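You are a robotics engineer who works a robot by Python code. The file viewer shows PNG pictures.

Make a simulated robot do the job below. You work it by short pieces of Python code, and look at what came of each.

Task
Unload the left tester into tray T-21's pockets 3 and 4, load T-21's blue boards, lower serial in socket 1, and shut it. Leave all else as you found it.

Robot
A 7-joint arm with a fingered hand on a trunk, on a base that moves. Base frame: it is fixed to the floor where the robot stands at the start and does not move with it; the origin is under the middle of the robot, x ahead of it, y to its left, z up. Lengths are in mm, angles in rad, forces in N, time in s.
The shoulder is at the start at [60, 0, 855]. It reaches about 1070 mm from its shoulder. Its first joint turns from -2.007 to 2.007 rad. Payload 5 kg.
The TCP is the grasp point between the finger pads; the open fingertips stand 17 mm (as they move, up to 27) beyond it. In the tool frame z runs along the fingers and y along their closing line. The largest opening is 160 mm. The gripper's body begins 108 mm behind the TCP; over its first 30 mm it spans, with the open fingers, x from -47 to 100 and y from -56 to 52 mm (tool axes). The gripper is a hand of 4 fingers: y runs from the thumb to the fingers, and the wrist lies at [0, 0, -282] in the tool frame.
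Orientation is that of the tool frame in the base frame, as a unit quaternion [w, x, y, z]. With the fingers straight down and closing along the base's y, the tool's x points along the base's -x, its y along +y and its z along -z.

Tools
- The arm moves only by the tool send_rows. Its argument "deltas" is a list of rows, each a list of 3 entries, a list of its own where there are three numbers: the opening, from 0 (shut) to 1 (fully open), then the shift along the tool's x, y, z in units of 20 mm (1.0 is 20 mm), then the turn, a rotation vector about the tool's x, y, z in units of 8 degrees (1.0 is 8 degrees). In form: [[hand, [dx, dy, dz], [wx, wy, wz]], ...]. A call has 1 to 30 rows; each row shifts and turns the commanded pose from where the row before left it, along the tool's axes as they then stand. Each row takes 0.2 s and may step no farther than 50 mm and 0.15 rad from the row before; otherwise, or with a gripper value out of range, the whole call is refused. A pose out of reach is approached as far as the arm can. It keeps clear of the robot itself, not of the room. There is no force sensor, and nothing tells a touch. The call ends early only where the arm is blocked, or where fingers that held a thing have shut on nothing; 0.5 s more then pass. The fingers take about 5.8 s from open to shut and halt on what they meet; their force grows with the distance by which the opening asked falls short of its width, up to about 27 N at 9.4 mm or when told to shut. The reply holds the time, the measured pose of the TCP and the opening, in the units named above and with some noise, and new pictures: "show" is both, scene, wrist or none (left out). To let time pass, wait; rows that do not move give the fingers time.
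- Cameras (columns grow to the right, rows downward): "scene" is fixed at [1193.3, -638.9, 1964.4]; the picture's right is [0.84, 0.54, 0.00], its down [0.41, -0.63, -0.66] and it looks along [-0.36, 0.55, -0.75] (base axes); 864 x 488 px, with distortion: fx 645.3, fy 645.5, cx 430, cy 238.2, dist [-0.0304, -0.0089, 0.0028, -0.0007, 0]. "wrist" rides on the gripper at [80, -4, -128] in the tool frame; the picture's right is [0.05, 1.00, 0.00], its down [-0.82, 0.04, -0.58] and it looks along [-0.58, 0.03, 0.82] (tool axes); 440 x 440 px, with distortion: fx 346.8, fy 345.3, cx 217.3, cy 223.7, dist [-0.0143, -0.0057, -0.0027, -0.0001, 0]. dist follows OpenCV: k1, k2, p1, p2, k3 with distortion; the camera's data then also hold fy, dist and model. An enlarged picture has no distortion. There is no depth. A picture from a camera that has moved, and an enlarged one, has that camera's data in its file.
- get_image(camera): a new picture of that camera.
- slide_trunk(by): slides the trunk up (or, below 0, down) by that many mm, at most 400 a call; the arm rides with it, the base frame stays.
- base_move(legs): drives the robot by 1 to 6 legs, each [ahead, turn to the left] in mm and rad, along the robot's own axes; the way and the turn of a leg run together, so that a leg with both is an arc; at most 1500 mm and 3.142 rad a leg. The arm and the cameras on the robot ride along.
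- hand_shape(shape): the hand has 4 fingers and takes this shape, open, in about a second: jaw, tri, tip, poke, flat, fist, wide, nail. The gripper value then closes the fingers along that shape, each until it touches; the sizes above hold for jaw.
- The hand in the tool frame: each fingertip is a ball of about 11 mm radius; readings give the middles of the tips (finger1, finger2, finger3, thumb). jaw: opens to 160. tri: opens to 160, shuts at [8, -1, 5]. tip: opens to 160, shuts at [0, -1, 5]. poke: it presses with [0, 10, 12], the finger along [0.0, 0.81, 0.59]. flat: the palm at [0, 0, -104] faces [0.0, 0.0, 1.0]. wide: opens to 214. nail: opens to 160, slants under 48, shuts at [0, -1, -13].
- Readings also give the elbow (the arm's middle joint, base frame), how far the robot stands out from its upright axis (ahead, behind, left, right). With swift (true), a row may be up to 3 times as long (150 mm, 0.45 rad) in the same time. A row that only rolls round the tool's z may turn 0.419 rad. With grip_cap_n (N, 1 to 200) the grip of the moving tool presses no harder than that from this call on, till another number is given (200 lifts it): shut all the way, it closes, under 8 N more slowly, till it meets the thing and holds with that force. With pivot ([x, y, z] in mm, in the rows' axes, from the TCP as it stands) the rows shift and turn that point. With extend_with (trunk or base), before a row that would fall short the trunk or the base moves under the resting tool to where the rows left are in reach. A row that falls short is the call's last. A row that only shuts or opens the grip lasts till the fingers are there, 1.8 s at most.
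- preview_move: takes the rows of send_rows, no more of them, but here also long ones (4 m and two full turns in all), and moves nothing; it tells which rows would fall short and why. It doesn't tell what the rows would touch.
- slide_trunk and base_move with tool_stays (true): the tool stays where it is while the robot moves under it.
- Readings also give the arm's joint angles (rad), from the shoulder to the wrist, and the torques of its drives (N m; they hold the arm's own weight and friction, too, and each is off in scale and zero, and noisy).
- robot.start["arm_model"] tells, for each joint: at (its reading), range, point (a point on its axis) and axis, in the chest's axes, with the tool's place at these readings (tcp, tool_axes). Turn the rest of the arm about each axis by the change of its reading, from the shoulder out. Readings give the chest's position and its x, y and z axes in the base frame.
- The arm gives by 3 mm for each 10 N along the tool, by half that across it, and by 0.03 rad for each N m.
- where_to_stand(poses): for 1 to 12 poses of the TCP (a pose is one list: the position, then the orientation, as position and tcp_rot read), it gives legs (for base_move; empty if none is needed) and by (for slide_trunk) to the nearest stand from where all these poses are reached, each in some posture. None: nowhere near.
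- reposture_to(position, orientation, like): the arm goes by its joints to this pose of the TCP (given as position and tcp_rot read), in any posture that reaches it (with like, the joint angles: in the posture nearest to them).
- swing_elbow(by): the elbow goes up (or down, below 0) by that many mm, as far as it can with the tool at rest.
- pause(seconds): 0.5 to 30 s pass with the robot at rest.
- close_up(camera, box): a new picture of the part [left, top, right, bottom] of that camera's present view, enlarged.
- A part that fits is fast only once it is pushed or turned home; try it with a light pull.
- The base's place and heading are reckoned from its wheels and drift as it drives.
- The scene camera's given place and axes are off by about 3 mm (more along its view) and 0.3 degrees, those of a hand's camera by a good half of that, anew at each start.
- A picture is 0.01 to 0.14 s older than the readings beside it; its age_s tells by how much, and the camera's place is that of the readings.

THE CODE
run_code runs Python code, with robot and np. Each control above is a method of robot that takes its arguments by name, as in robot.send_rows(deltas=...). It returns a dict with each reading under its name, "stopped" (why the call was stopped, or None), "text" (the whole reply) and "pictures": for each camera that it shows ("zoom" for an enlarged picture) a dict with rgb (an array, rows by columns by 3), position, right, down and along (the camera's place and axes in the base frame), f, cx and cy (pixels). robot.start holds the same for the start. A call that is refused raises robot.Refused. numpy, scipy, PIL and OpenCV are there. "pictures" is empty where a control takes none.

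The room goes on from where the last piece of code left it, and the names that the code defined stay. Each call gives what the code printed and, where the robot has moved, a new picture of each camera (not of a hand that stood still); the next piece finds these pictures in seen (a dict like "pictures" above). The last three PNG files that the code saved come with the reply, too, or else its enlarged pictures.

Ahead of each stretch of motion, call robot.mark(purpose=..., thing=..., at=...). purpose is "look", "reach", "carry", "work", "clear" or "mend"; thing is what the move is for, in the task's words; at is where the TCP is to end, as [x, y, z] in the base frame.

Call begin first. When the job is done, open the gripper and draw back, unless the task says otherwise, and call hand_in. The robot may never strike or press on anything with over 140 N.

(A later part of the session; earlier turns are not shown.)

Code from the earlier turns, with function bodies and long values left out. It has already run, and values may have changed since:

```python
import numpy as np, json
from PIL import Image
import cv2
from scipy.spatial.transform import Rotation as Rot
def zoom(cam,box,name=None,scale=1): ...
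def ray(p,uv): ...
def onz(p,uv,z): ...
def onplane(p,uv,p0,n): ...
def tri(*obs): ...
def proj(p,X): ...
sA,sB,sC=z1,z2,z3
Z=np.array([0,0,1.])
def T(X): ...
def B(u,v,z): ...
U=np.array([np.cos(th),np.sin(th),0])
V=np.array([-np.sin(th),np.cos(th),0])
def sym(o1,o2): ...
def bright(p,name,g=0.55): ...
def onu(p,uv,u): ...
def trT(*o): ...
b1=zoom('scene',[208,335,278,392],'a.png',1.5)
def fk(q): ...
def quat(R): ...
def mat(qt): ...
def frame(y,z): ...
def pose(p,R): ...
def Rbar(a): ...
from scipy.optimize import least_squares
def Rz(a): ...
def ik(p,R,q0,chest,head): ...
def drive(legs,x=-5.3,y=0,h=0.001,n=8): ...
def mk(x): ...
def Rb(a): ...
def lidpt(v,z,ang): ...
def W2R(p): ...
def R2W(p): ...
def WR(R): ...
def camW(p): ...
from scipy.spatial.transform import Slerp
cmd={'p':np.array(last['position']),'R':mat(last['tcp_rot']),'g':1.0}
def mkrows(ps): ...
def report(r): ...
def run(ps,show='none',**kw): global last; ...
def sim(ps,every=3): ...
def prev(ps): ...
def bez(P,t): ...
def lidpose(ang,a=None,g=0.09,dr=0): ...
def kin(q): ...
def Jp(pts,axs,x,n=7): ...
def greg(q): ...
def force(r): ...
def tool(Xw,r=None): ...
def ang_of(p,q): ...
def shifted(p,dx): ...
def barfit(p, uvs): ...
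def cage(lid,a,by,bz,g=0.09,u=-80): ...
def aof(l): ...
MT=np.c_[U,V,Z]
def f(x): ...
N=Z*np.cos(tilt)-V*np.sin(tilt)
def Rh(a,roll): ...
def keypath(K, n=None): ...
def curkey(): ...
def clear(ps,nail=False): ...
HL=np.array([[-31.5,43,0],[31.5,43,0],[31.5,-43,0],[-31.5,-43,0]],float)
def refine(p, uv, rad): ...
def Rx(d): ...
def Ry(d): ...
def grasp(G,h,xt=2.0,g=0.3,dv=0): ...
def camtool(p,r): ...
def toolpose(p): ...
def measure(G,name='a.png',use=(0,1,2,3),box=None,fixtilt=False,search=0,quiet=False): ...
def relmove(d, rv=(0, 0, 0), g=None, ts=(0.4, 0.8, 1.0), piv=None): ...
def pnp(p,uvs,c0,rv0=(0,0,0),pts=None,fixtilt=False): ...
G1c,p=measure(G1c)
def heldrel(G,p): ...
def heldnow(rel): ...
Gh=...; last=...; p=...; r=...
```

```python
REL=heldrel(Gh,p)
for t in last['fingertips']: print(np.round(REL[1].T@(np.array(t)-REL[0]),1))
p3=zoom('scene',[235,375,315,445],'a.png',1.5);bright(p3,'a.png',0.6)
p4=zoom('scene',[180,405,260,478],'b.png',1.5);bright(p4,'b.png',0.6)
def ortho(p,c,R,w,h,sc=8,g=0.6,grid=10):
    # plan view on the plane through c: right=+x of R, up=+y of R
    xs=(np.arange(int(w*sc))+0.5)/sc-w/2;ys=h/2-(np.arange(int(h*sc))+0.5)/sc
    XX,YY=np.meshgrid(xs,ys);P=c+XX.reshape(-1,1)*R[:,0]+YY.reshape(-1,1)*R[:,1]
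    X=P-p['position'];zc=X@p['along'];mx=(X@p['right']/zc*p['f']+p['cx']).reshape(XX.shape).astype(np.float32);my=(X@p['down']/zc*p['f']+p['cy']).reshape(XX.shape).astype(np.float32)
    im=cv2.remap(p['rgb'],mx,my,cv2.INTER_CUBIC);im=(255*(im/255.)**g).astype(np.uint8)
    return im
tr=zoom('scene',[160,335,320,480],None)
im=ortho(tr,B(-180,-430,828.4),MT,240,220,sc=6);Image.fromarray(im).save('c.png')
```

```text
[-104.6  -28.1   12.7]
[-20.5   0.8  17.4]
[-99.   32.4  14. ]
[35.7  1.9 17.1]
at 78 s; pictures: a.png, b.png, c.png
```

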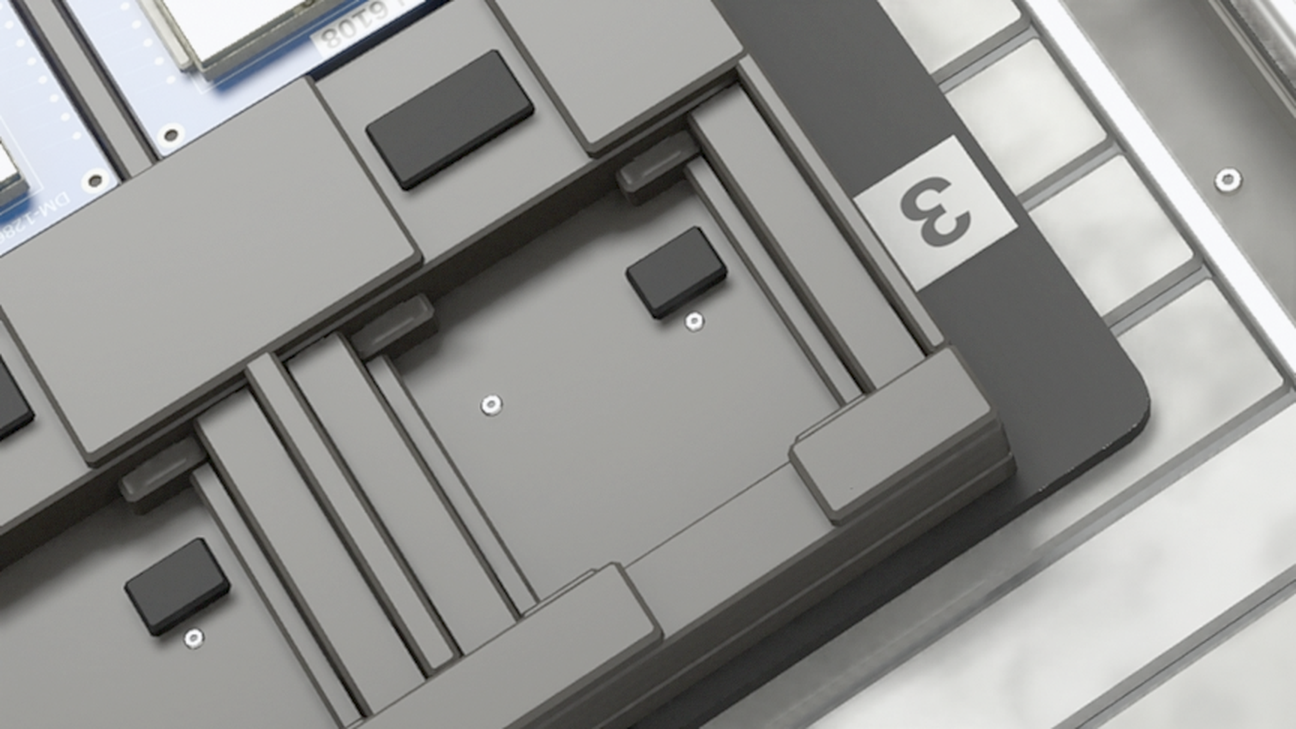

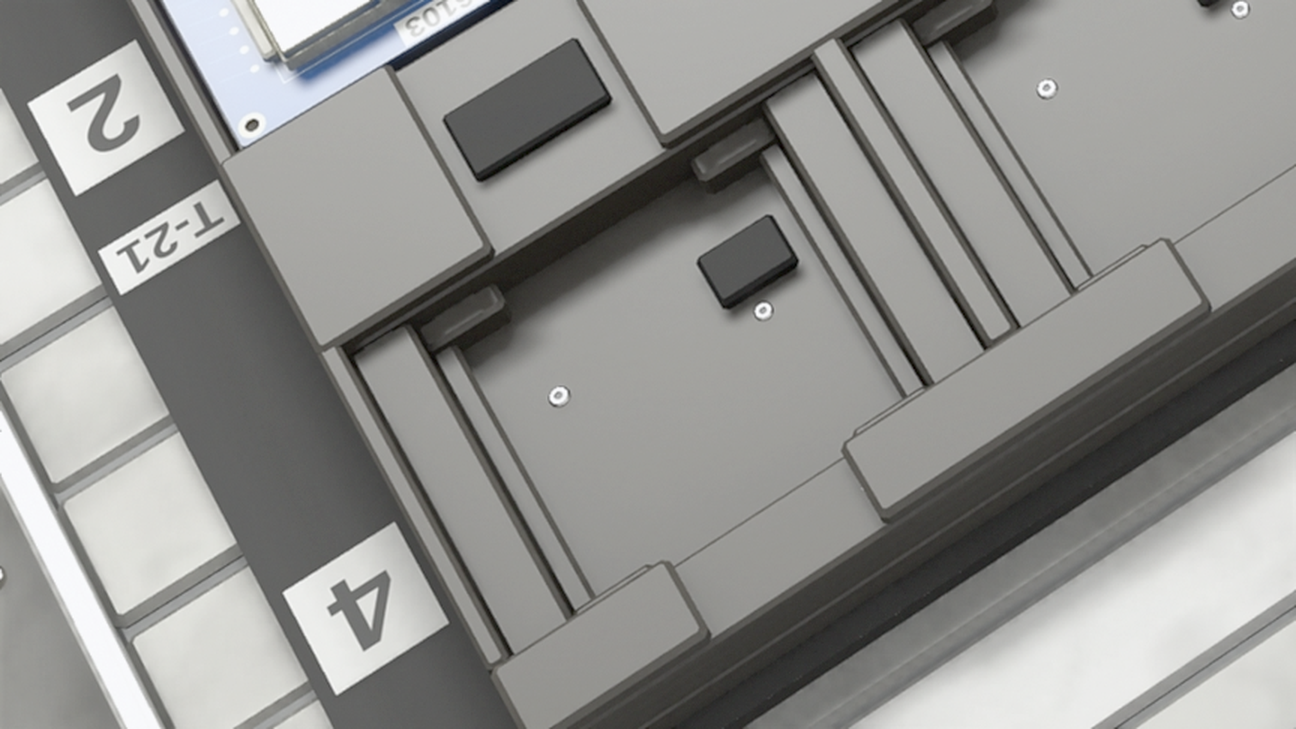

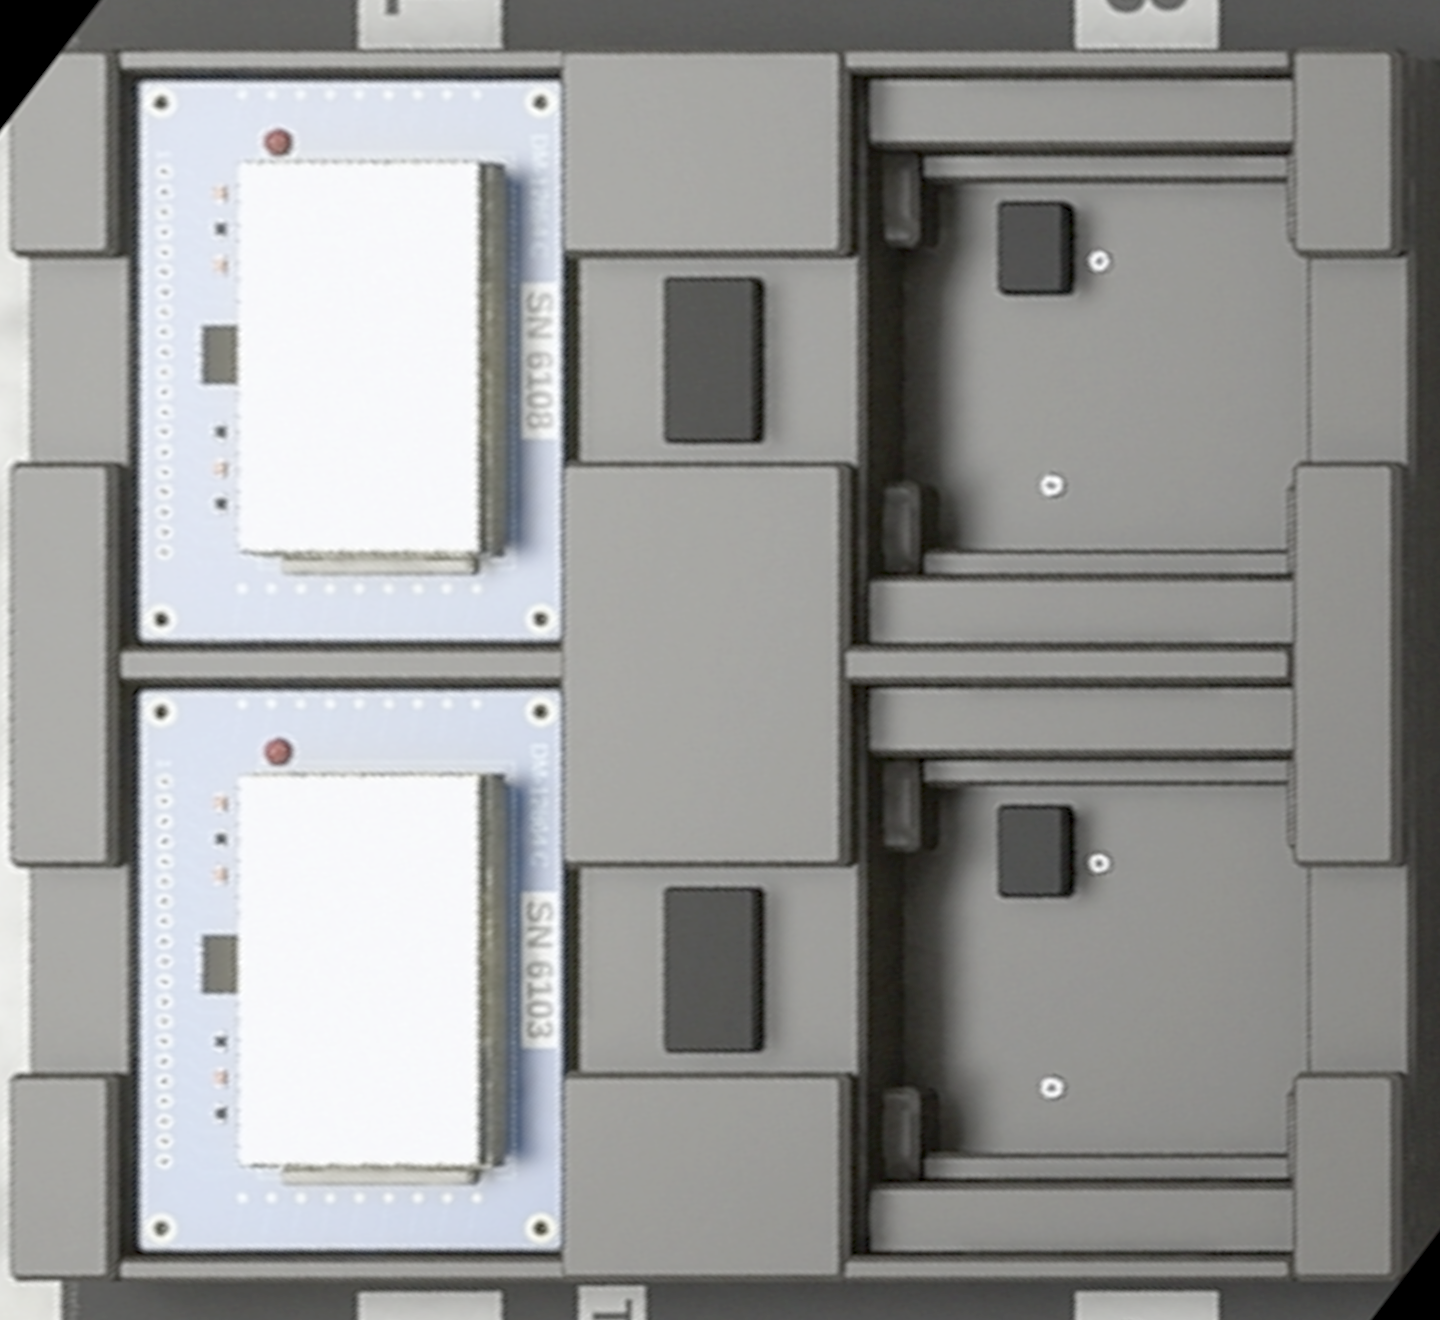

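```python
def handfor(G,rel,g=0):
    R=G[1]@rel[1].T;return (W2R(G[0]-R@rel[0]),WR(R),g)
def flow(ctrl,Rend,n,g=None,gfun=None,rdelay=0.0):
    # Bezier through control points (world), smooth speed profile
    P=[cmd['p']]+[W2R(c) for c in ctrl];tt=np.linspace(0,1,400);C=np.array([bez(P,t) for t in tt]);s=np.r_[0,np.cumsum(np.linalg.norm(np.diff(C,axis=0),axis=1))]
    sl=Slerp([0,1],Rot.from_matrix([cmd['R'],Rend]));out=[];g0=cmd['g'];g=g0 if g is None else g
    w=np.minimum(1,np.minimum(np.arange(n)+0.7,n-np.arange(n)-0.3)/(n*0.33));fr=np.cumsum(w)/w.sum()
    for i,f_ in enumerate(np.clip(fr,0,1)):
        t=np.interp(f_*s[-1],s,tt);out.append((bez(P,t),sl(np.clip((f_-rdelay)/(1-rdelay),0,1)).as_matrix(),g0+(g-g0)*(i+1)/n))
    return out
P1=B(-242.8,-379.9,826.3);P3=P1+U*121.1;P2=P1-V*101.4;P4=P3-V*101.4
pe,Re,_=handfor((P3+Z*28,MT@Ry(2.8)),REL)
pa=R2W(cmd['p']);pw=R2W(pe)
ps=flow([pa+N*70-V*25,B(-70,-50,1010),pw+Z*130+V*30,pw],Re,20)
clear(ps,True);sim(ps,2);prev(ps)
r=run(ps);force(r)
Gh,p=measure(heldnow(REL))
```

```text
[(10, 3), (17, 3), (31, 3), (54, 3), (83, 3), (118, 3), (159, 3), (199, 3), (239, 3), (279, 3), (318, 3), (357, 3), (395, 3), (432, 3), (463, 3), (486, 3), (502, 3), (510, 3), (514, 3), (516, 3)]
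0 tcp [-52. 195. 949.] wrist [ -40.  106. 1215.] elbow [-381.  105. 1416.] [-0.22  0.74 -0.32  1.5   0.33  1.2   2.56] 0.0
2 tcp [-53. 172. 969.] wrist [ -41.   86. 1237.] elbow [-387.   89. 1427.] [-0.17  0.7  -0.29  1.51  0.26  1.24  2.56] 0.0
4 tcp [-57. 117. 987.] wrist [ -43.   37. 1257.] elbow [-393.   63. 1439.] [-0.08  0.66 -0.28  1.52  0.17  1.29  2.51] 0.0
6 tcp [-66.  32. 995.] wrist [ -49.  -38. 1268.] elbow [-396.   29. 1446.] [ 0.04  0.63 -0.27  1.53  0.08  1.34  2.42] 0.0
8 tcp [-77. -60. 993.] wrist [ -57. -119. 1268.] elbow [-393.   -7. 1443.] [ 0.18  0.64 -0.27  1.51  0.    1.37  2.31] 0.0
10 tcp [ -88. -151.  983.] wrist [ -65. -200. 1260.] elbow [-386.  -45. 1431.] [ 0.33  0.68 -0.26  1.46 -0.07  1.4   2.21] 0.0
12 tcp [ -99. -240.  963.] wrist [ -74. -278. 1241.] elbow [-376.  -87. 1409.] [ 0.46  0.76 -0.25  1.37 -0.12  1.41  2.11] 0.0
14 tcp [-109. -319.  929.] wrist [ -81. -347. 1209.] elbow [-365. -129. 1375.] [ 0.58  0.87 -0.23  1.26 -0.17  1.4   2.05] 0.0
16 tcp [-115. -362.  891.] wrist [ -84. -384. 1171.] elbow [-358. -157. 1344.] [ 0.65  0.97 -0.21  1.17 -0.19  1.37  2.04] 0.0
18 tcp [-116. -376.  864.] wrist [ -84. -394. 1144.] elbow [-354. -169. 1325.] [ 0.68  1.02 -0.18  1.14 -0.2   1.33  2.06] 0.0
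19 tcp [-116. -377.  859.] wrist [ -84. -395. 1139.] elbow [-354. -171. 1323.] [ 0.68  1.03 -0.17  1.14 -0.21  1.32  2.07] 0.0
every row is in reach
fingertips at the last pose, as now bent (base frame): [[530.0, -321.0, 874.0], [620.0, -322.0, 875.0], [555.0, -267.0, 876.0], [671.0, -341.0, 872.0]]
n 20 max step 46.15055921012732 0.019758249930834235
t 82.9 stopped None T [-114.3 -378.2  860.5] err tool [ 0.7 -1.3 -1.8] rot err [-0.002 -0.002 -0.002] w 30.2
  tips [[30.0, 111.0, -3.8], [0.8, 26.9, -11.0], [-30.7, 109.2, -2.0], [0.1, -28.8, -13.0]] 
  q [0.525, 1.073, -0.476, 1.129, 0.056, 1.386, 1.892] tau [-0.02, -26.82, -3.88, -10.82, 0.23, 0.03, 0.22] elbow [-324. -134. 1308.] chest 1155.7
  force by hand (u,v,z) [ 1.6 -0.   0.1] tool [ 0.  -1.6 -0.3]
pose T [-119.   -380.43  855.5 ] deg [0.25 2.77 0.25] res 0.25
  pinch in board [ 7.52  1.4  16.6 ] rel rot [-3.43  7.76  0.21] cam-tcp vs reading [ 1.4  0.3 -0.3] vs cmd [ 2.8 -0.5  1.3]
at 83 s; pictures: scene, wrist, a.png
```

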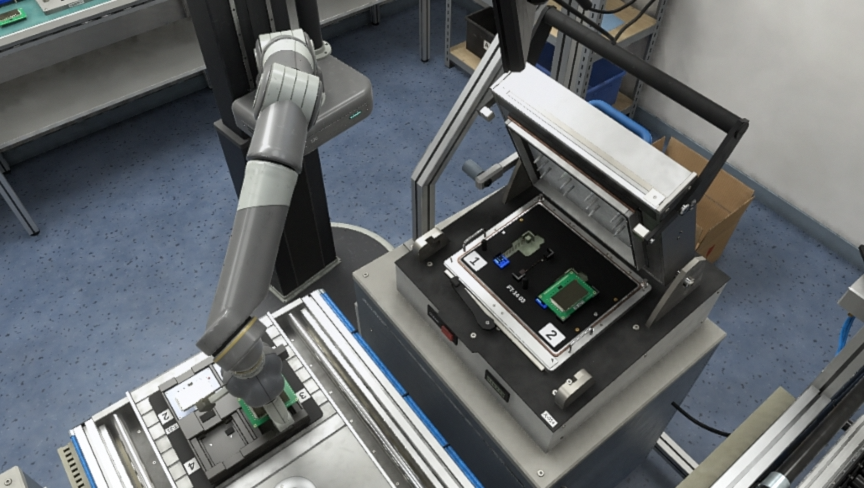

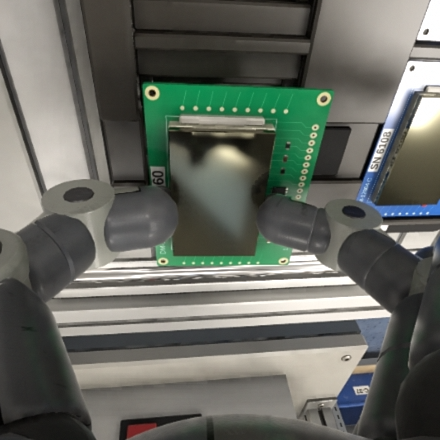

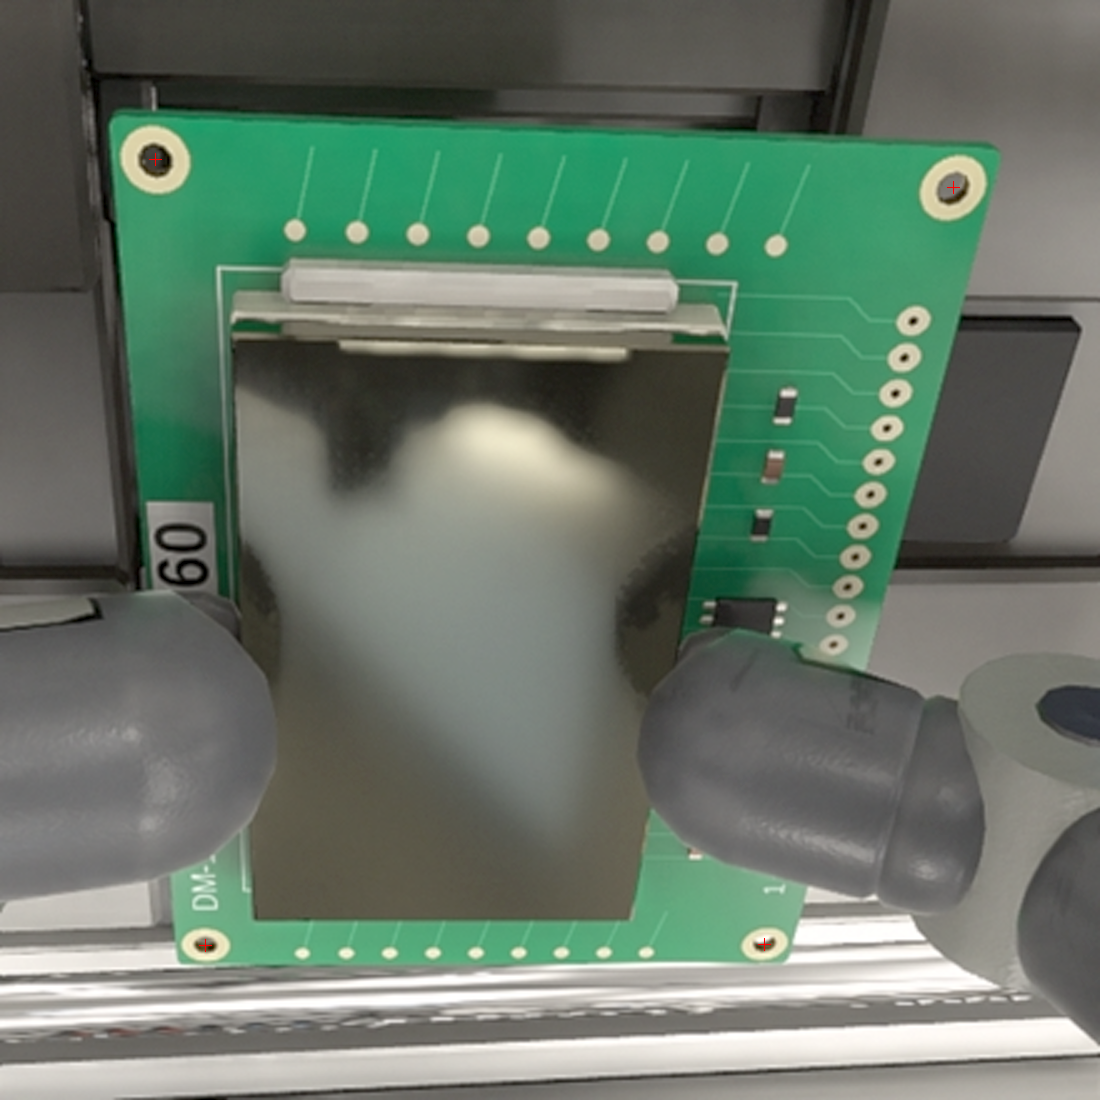

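```python
REL=heldrel(Gh,p)
wa=camW(zoom('wrist',[230,10,440,220],None,2.5));bright(wa,'a.png',1.3)
sa=zoom('scene',[225,370,315,445],'b.png',1.5);bright(sa,'b.png',0.7)
wf=camW(zoom('wrist',[60,0,440,300],None,1))
def overlay(p,c,R,name,w=200,h=160,sc=6,rects=((73,96),),g=0.6):
    im=ortho(p,c,R,w,h,sc,g)
    for a,b in rects: cv2.rectangle(im,(int((w-a)/2*sc),int((h-b)/2*sc)),(int((w+a)/2*sc),int((h+b)/2*sc)),(255,0,0),1)
    Image.fromarray(im).save(name)
overlay(wf,P3+Z*2.1,MT,'c.png')
print(proj(wa,[P1+MT@HL[1],P1+MT@HL[2],P2+MT@HL[1]]));print(proj(sa,HL@Gh[1].T+Gh[0]))
k5=zoom('scene',[485,222,565,290],None,1.5)
```

```text
[[ 702.93  1111.15 ]
 [1023.801  367.307]
 [1106.096  176.532]]
[[746.081  80.769]
 [908.433 319.522]
 [508.215 578.401]
 [351.378 326.279]]
at 83 s; pictures: a.png, b.png, c.png
```

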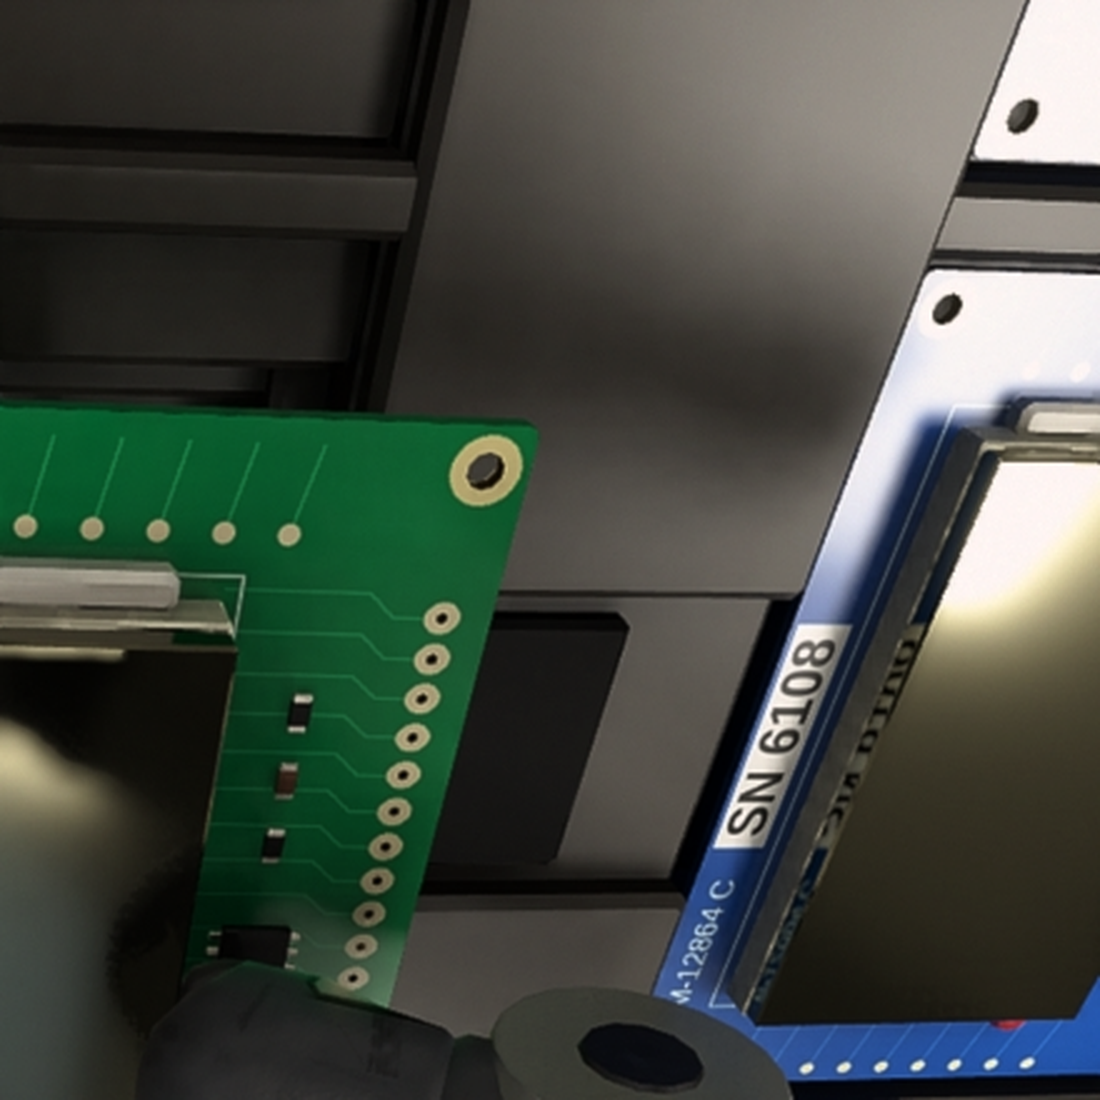

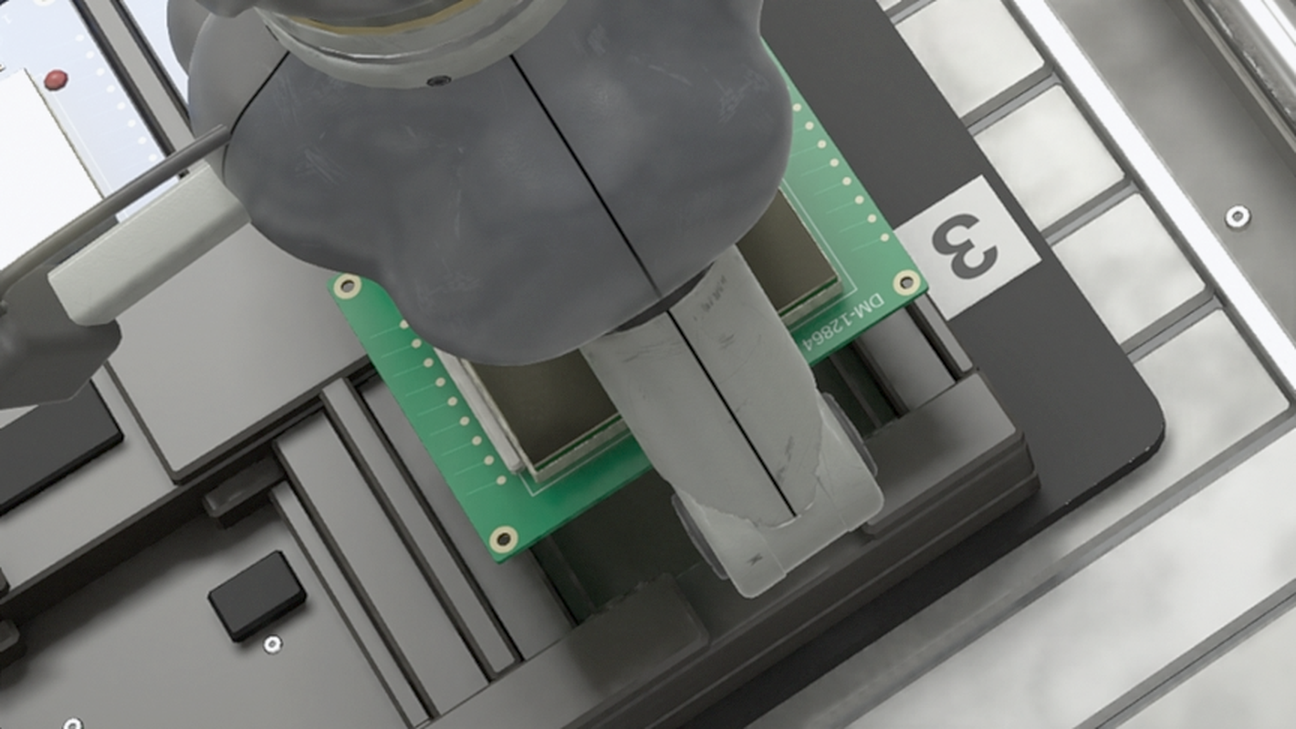

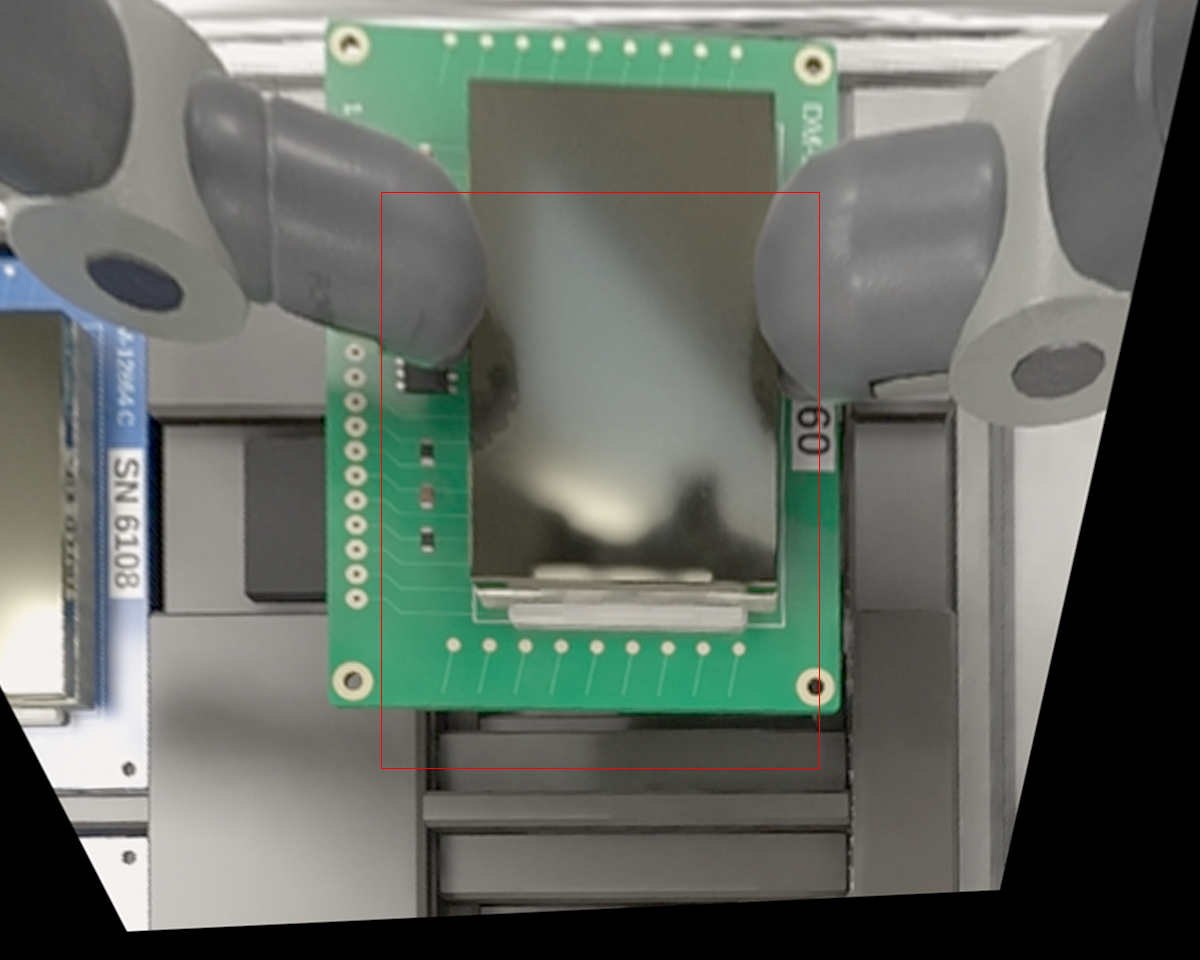

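```python
uvB1=[refine(b1,uv,22) for uv in [(786,96),(973,373),(468,676),(289,385)]];print(uvB1)
uvB1=np.array([(786,96.5),(973.5,373),(468.5,675.5),(289,385)])
uvB2=np.array([(364,195.5),(444,326),(203,470),(127,332)])
def sh(p,d): p=dict(p);p['position']=p['position']+d;return p
# tray model (relative to blue board 1's centre) from the scene camera
Bs1=pnp(b1,uvB1,T(P1),(0,0,0),fixtilt=True);Bs2=pnp(sA,uvB2,T(P2),(0,0,0),fixtilt=True)
z1=Bs1[0][2]
def trm(p,uv,dz=0): return MT.T@(onz(p,uv,z1+dz)-Bs1[0])
print([np.round(trm(sA,uv),2) for uv in uvB2])
im=ortho(tr,Bs1[0]+U*121+Z*2.3,MT,200,160,6);cv2.rectangle(im,(int((200-73)*3),int((160-96)*3)),(int((200+73)*3),int((160+96)*3)),(255,0,0),1);Image.fromarray(im).save('a.png')
uvG=np.array([(907,282.5),(503.5,539.5),(347.5,286.5)])
b2h=trm(sA,uvB2[1])
def f(x):
    c=B(*x[:3]);d=c-Bs1[0]
    return np.r_[(proj(wa,[c+MT@HL[2],c+MT@b2h])-[(947,308),(1022,116)]).ravel()/2,(proj(sh(sa,d),HL[1:]@Gh[1].T+Gh[0])-uvG).ravel()]
s=least_squares(f,T(P1));print(s.x,np.round(s.fun,1))
P1w=B(*s.x);overlay(wf,P1w+U*121+Z*2.3,MT,'c.png')
print('board rel pocket',MT.T@(Gh[0]-P1w-U*121))
```

```text
[array([785.865,  96.876]), array([973.675, 372.544]), array([468.545, 675.404]), array([288.845, 384.518])]
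pose T [-239.84 -380.31  830.55] deg [0.   0.   0.01] res 0.67
pose T [-238.44 -481.66  832.53] deg [0.   0.   0.04] res 0.47
[array([-31.43, -58.37,   0.  ]), array([ 31.65, -58.15,   0.  ]), array([  31.49, -144.3 ,    0.  ]), array([ -31.66, -144.55,    0.  ])]
[-239.318 -382.604  817.872] [ 1.4 -1.   0.1  1.9  0.2 -2.4  0.6  0.2 -1.2  0.3]
board rel pocket [-0.678  2.176 37.632]
at 83 s; pictures: a.png, c.png
```

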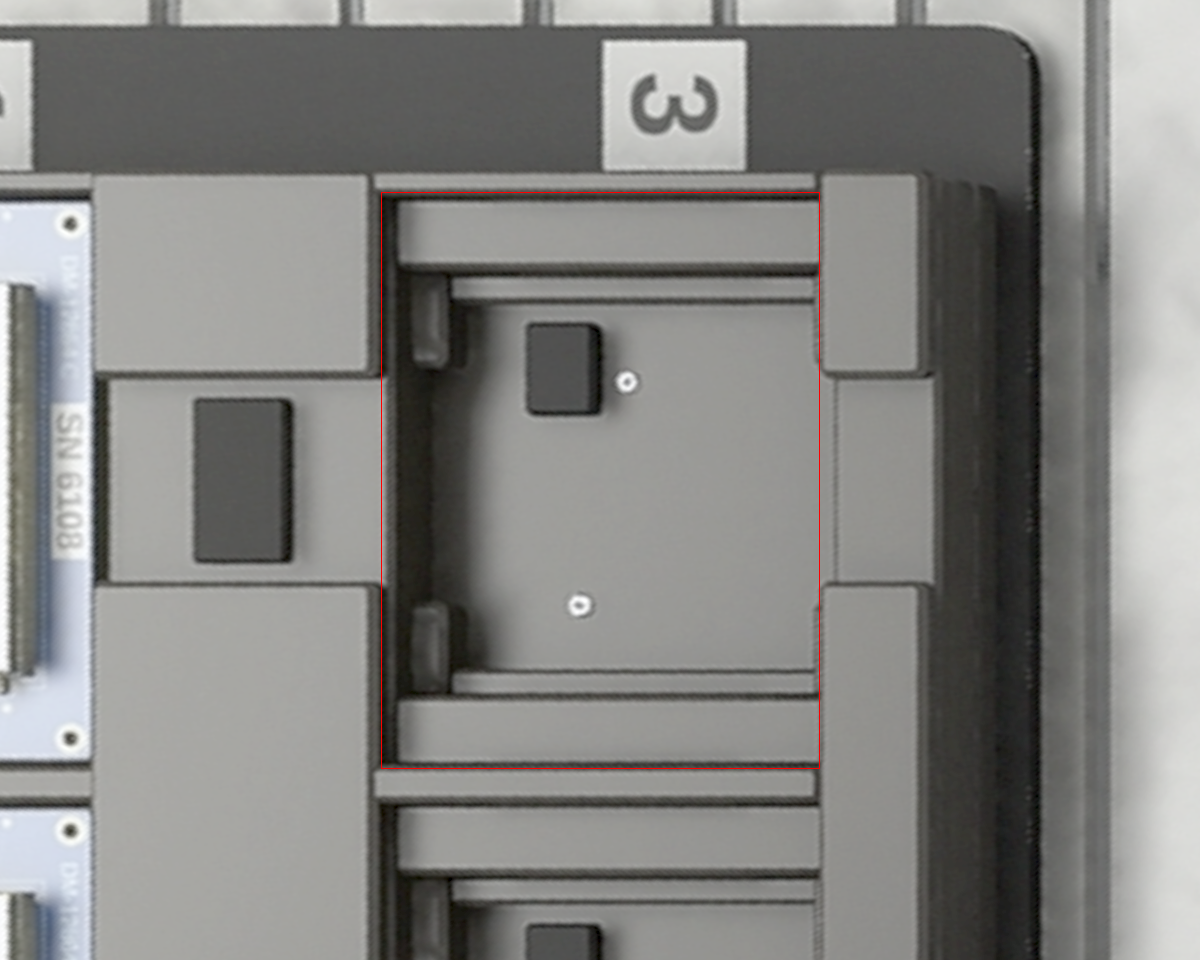

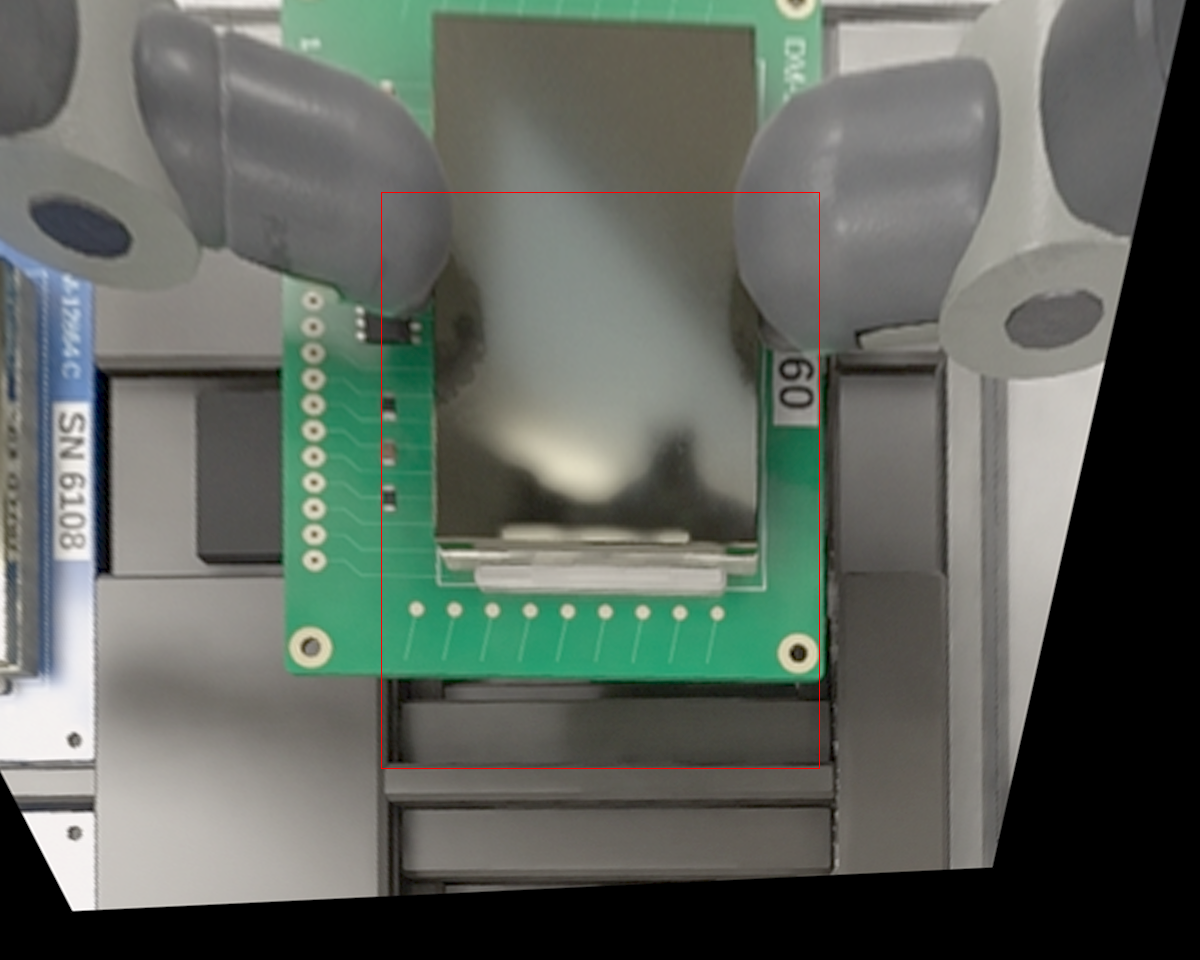

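```python
r=run(relmove(MT@[1.7,-2.2,-26],(0,-0.2,0.2),ts=(0.2,0.55,0.85,1)));force(r)
Gh,p=measure(heldnow(REL));REL=heldrel(Gh,p)
wf=camW(zoom('wrist',[60,0,440,300],None,1))
wa=camW(zoom('wrist',[90,20,360,200],None,2.5));bright(wa,'a.png',0.55)
sa=zoom('scene',[225,370,315,445],'b.png',1.5);bright(sa,'b.png',0.7)
print(T(wf['position']))
c=Gh[0].copy();c[2]=822.5
overlay(wf,c,MT,'c.png',rects=((70,93),),g=0.5)
```

```text
t 84.2 stopped None T [-114.3 -381.   833.5] err tool [ 1.4  0.3 -0.7] rot err [ 0.001 -0.002  0.003] w 30.2
  tips [[29.8, 111.9, -3.6], [0.8, 26.9, -11.0], [-30.7, 109.2, -2.0], [0.1, -28.8, -13.0]] 
  q [0.534, 1.122, -0.469, 1.108, 0.082, 1.356, 1.906] tau [0.09, -26.51, -4.3, -10.79, 0.21, 0.11, 0.08] elbow [-322. -139. 1294.] chest 1155.7
  force by hand (u,v,z) [ 1.5 -0.2 -0.1] tool [ 0.2 -1.5 -0.1]
pose T [-119.33 -382.13  828.9 ] deg [ 0.31  2.91 -0.34] res 0.21
  pinch in board [ 7.49  1.4  16.64] rel rot [-3.42  7.76  0.2 ] cam-tcp vs reading [1.  1.3 0.1] vs cmd [ 0.8 -0.1  0.7]
[ -96.001 -469.575  953.734]
at 84 s; pictures: scene, wrist, a.png, b.png, c.png
```

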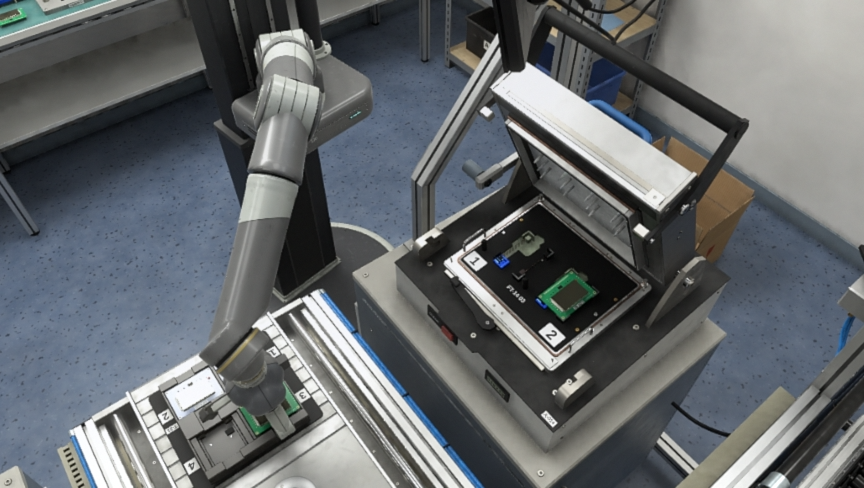

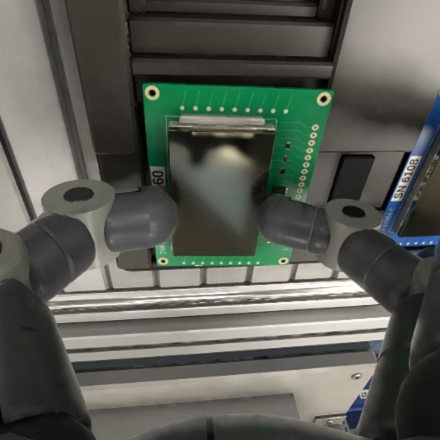

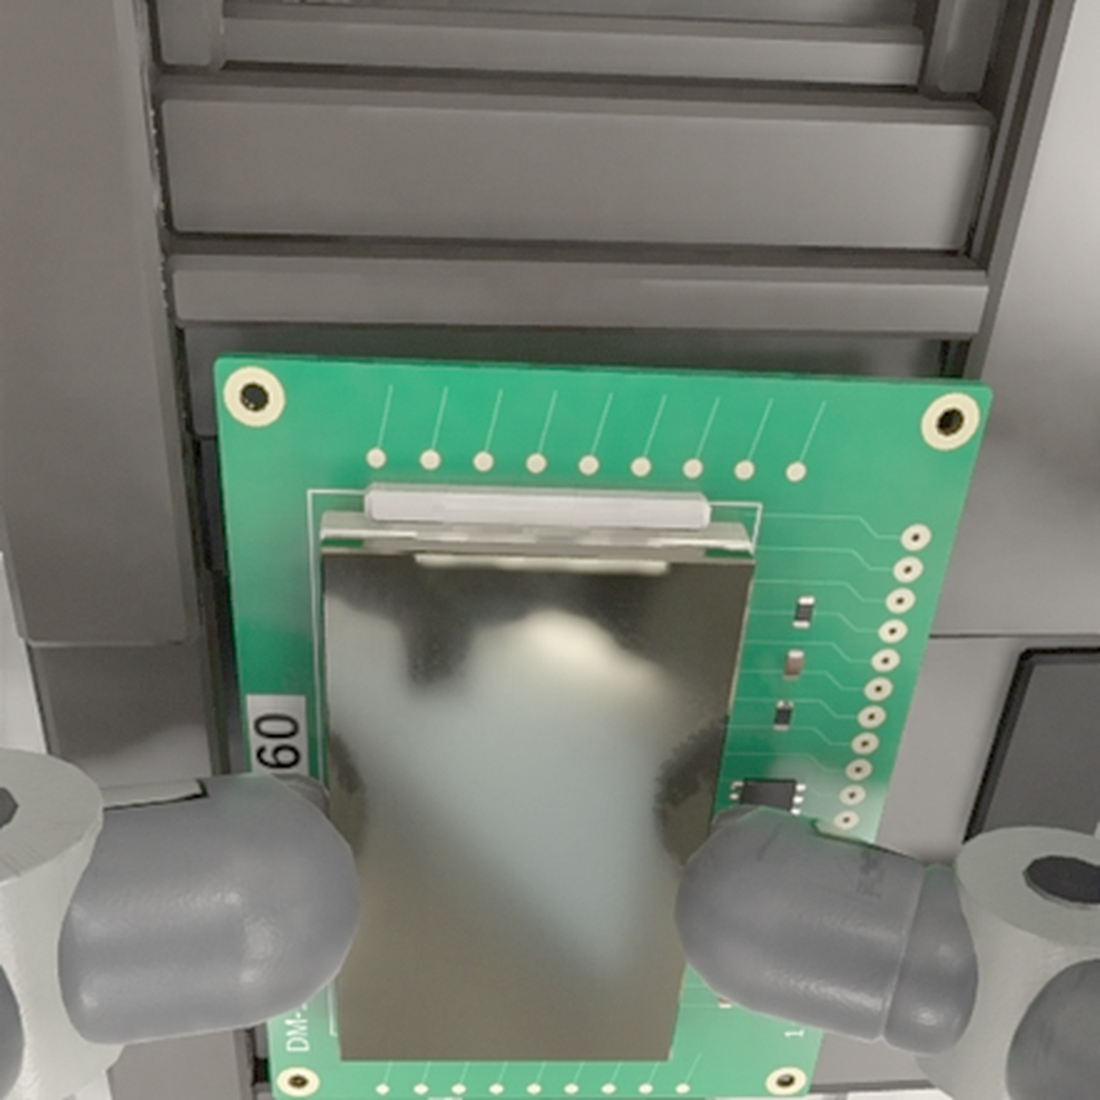

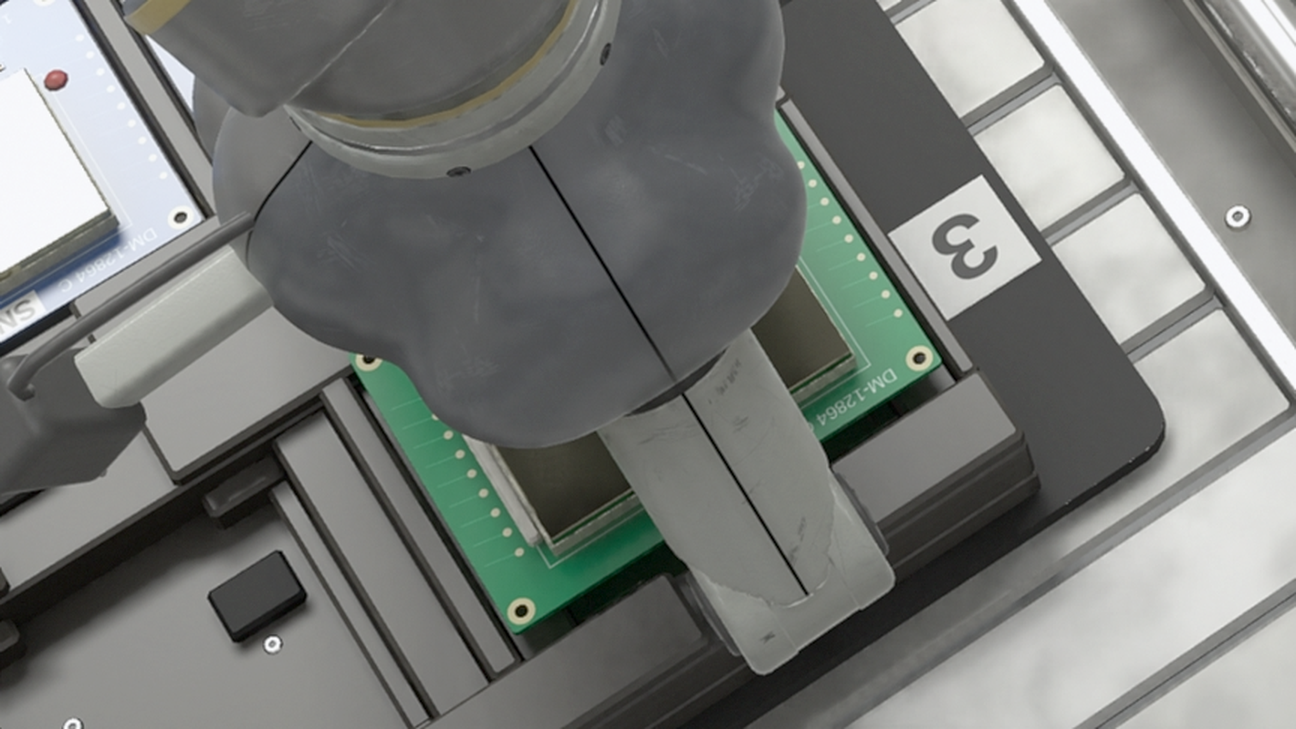

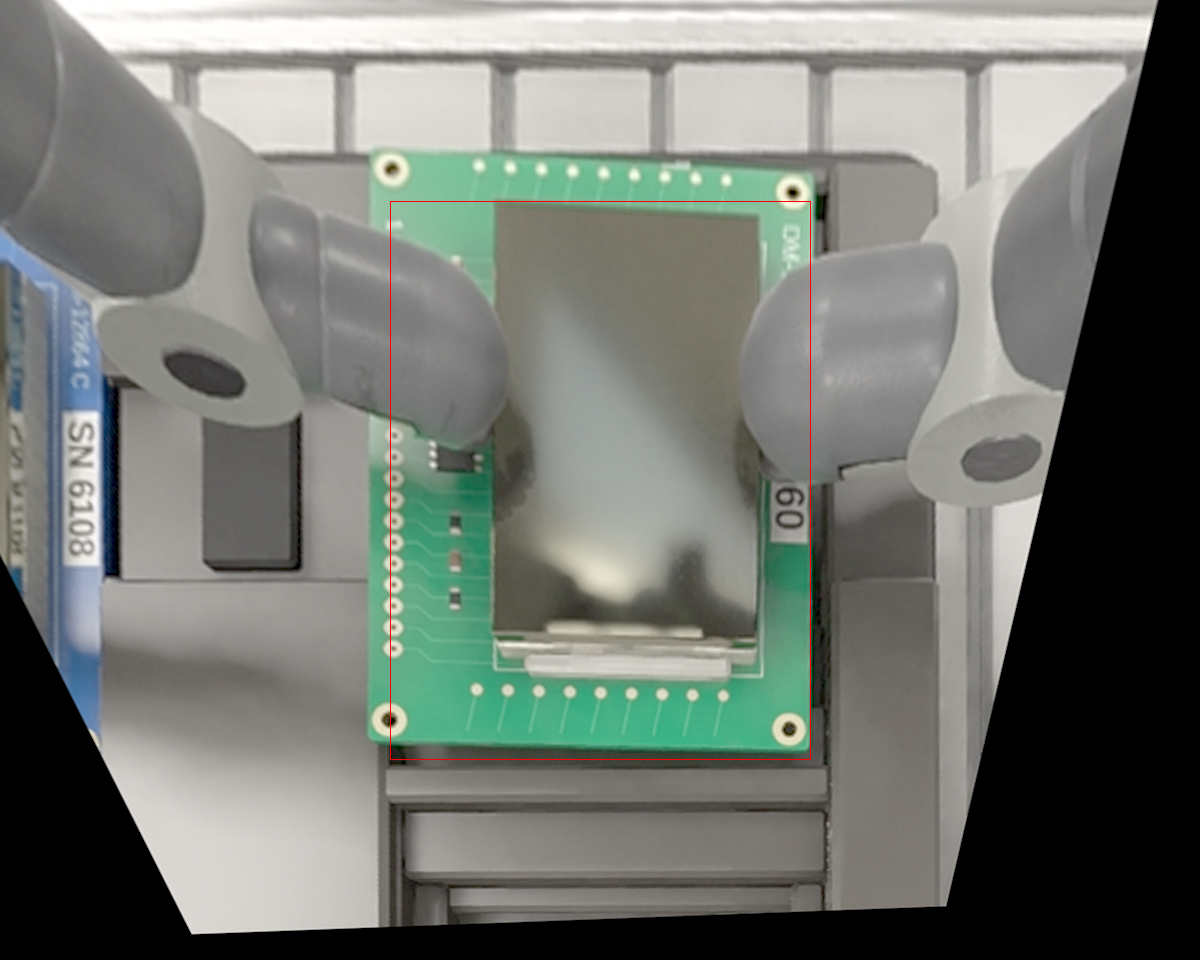

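```python
ps=relmove(MT@[1.3,0,-1.5],(0,0,-0.35),ts=(1,))+relmove(MT@[1.3,0,-4.5],(0,0,-0.35),ts=(1,))+relmove(MT@[1.3,0,-6.8],(0,0,-0.35),ts=(1,))
r=run(ps);force(r)
Gh,p=measure(heldnow(REL));REL=heldrel(Gh,p)
wf=camW(zoom('wrist',[60,0,440,300],None,1))
wa=camW(zoom('wrist',[90,20,360,200],None,2.5));bright(wa,'a.png',0.55)
sa=zoom('scene',[225,370,315,445],'b.png',1.5);bright(sa,'b.png',0.7)
c=Gh[0].copy();c[2]+=0.5
overlay(wf,c,MT,'c.png',rects=((70,93),),g=0.5)
```

```text
t 85.1 stopped None T [-112.7 -378.7  827.3] err tool [-0.9 -0.  -1.1] rot err [0.001 0.001 0.001] w 30.2
  tips [[30.1, 114.6, -6.1], [0.8, 26.9, -11.0], [-29.9, 106.0, -0.5], [0.1, -28.8, -13.0]] 
  q [0.534, 1.133, -0.466, 1.101, 0.086, 1.347, 1.904] tau [-0.22, -26.76, -3.51, -10.35, 0.2, -0.02, 0.14] elbow [-322. -140. 1283.] chest 1155.7
  force by hand (u,v,z) [ 1.8  0.1 -0.7] tool [-0.1 -1.8  0.5]
pose T [-117.08 -383.16  822.81] deg [0.01 2.73 0.12] res 0.23
  pinch in board [ 7.53  1.34 16.61] rel rot [-3.49  7.52  0.23] cam-tcp vs reading [ 1.6 -1.9  0.2] vs cmd [ 1.8 -1.1  1.4]
at 85 s; pictures: scene, wrist, a.png, b.png, c.png
```

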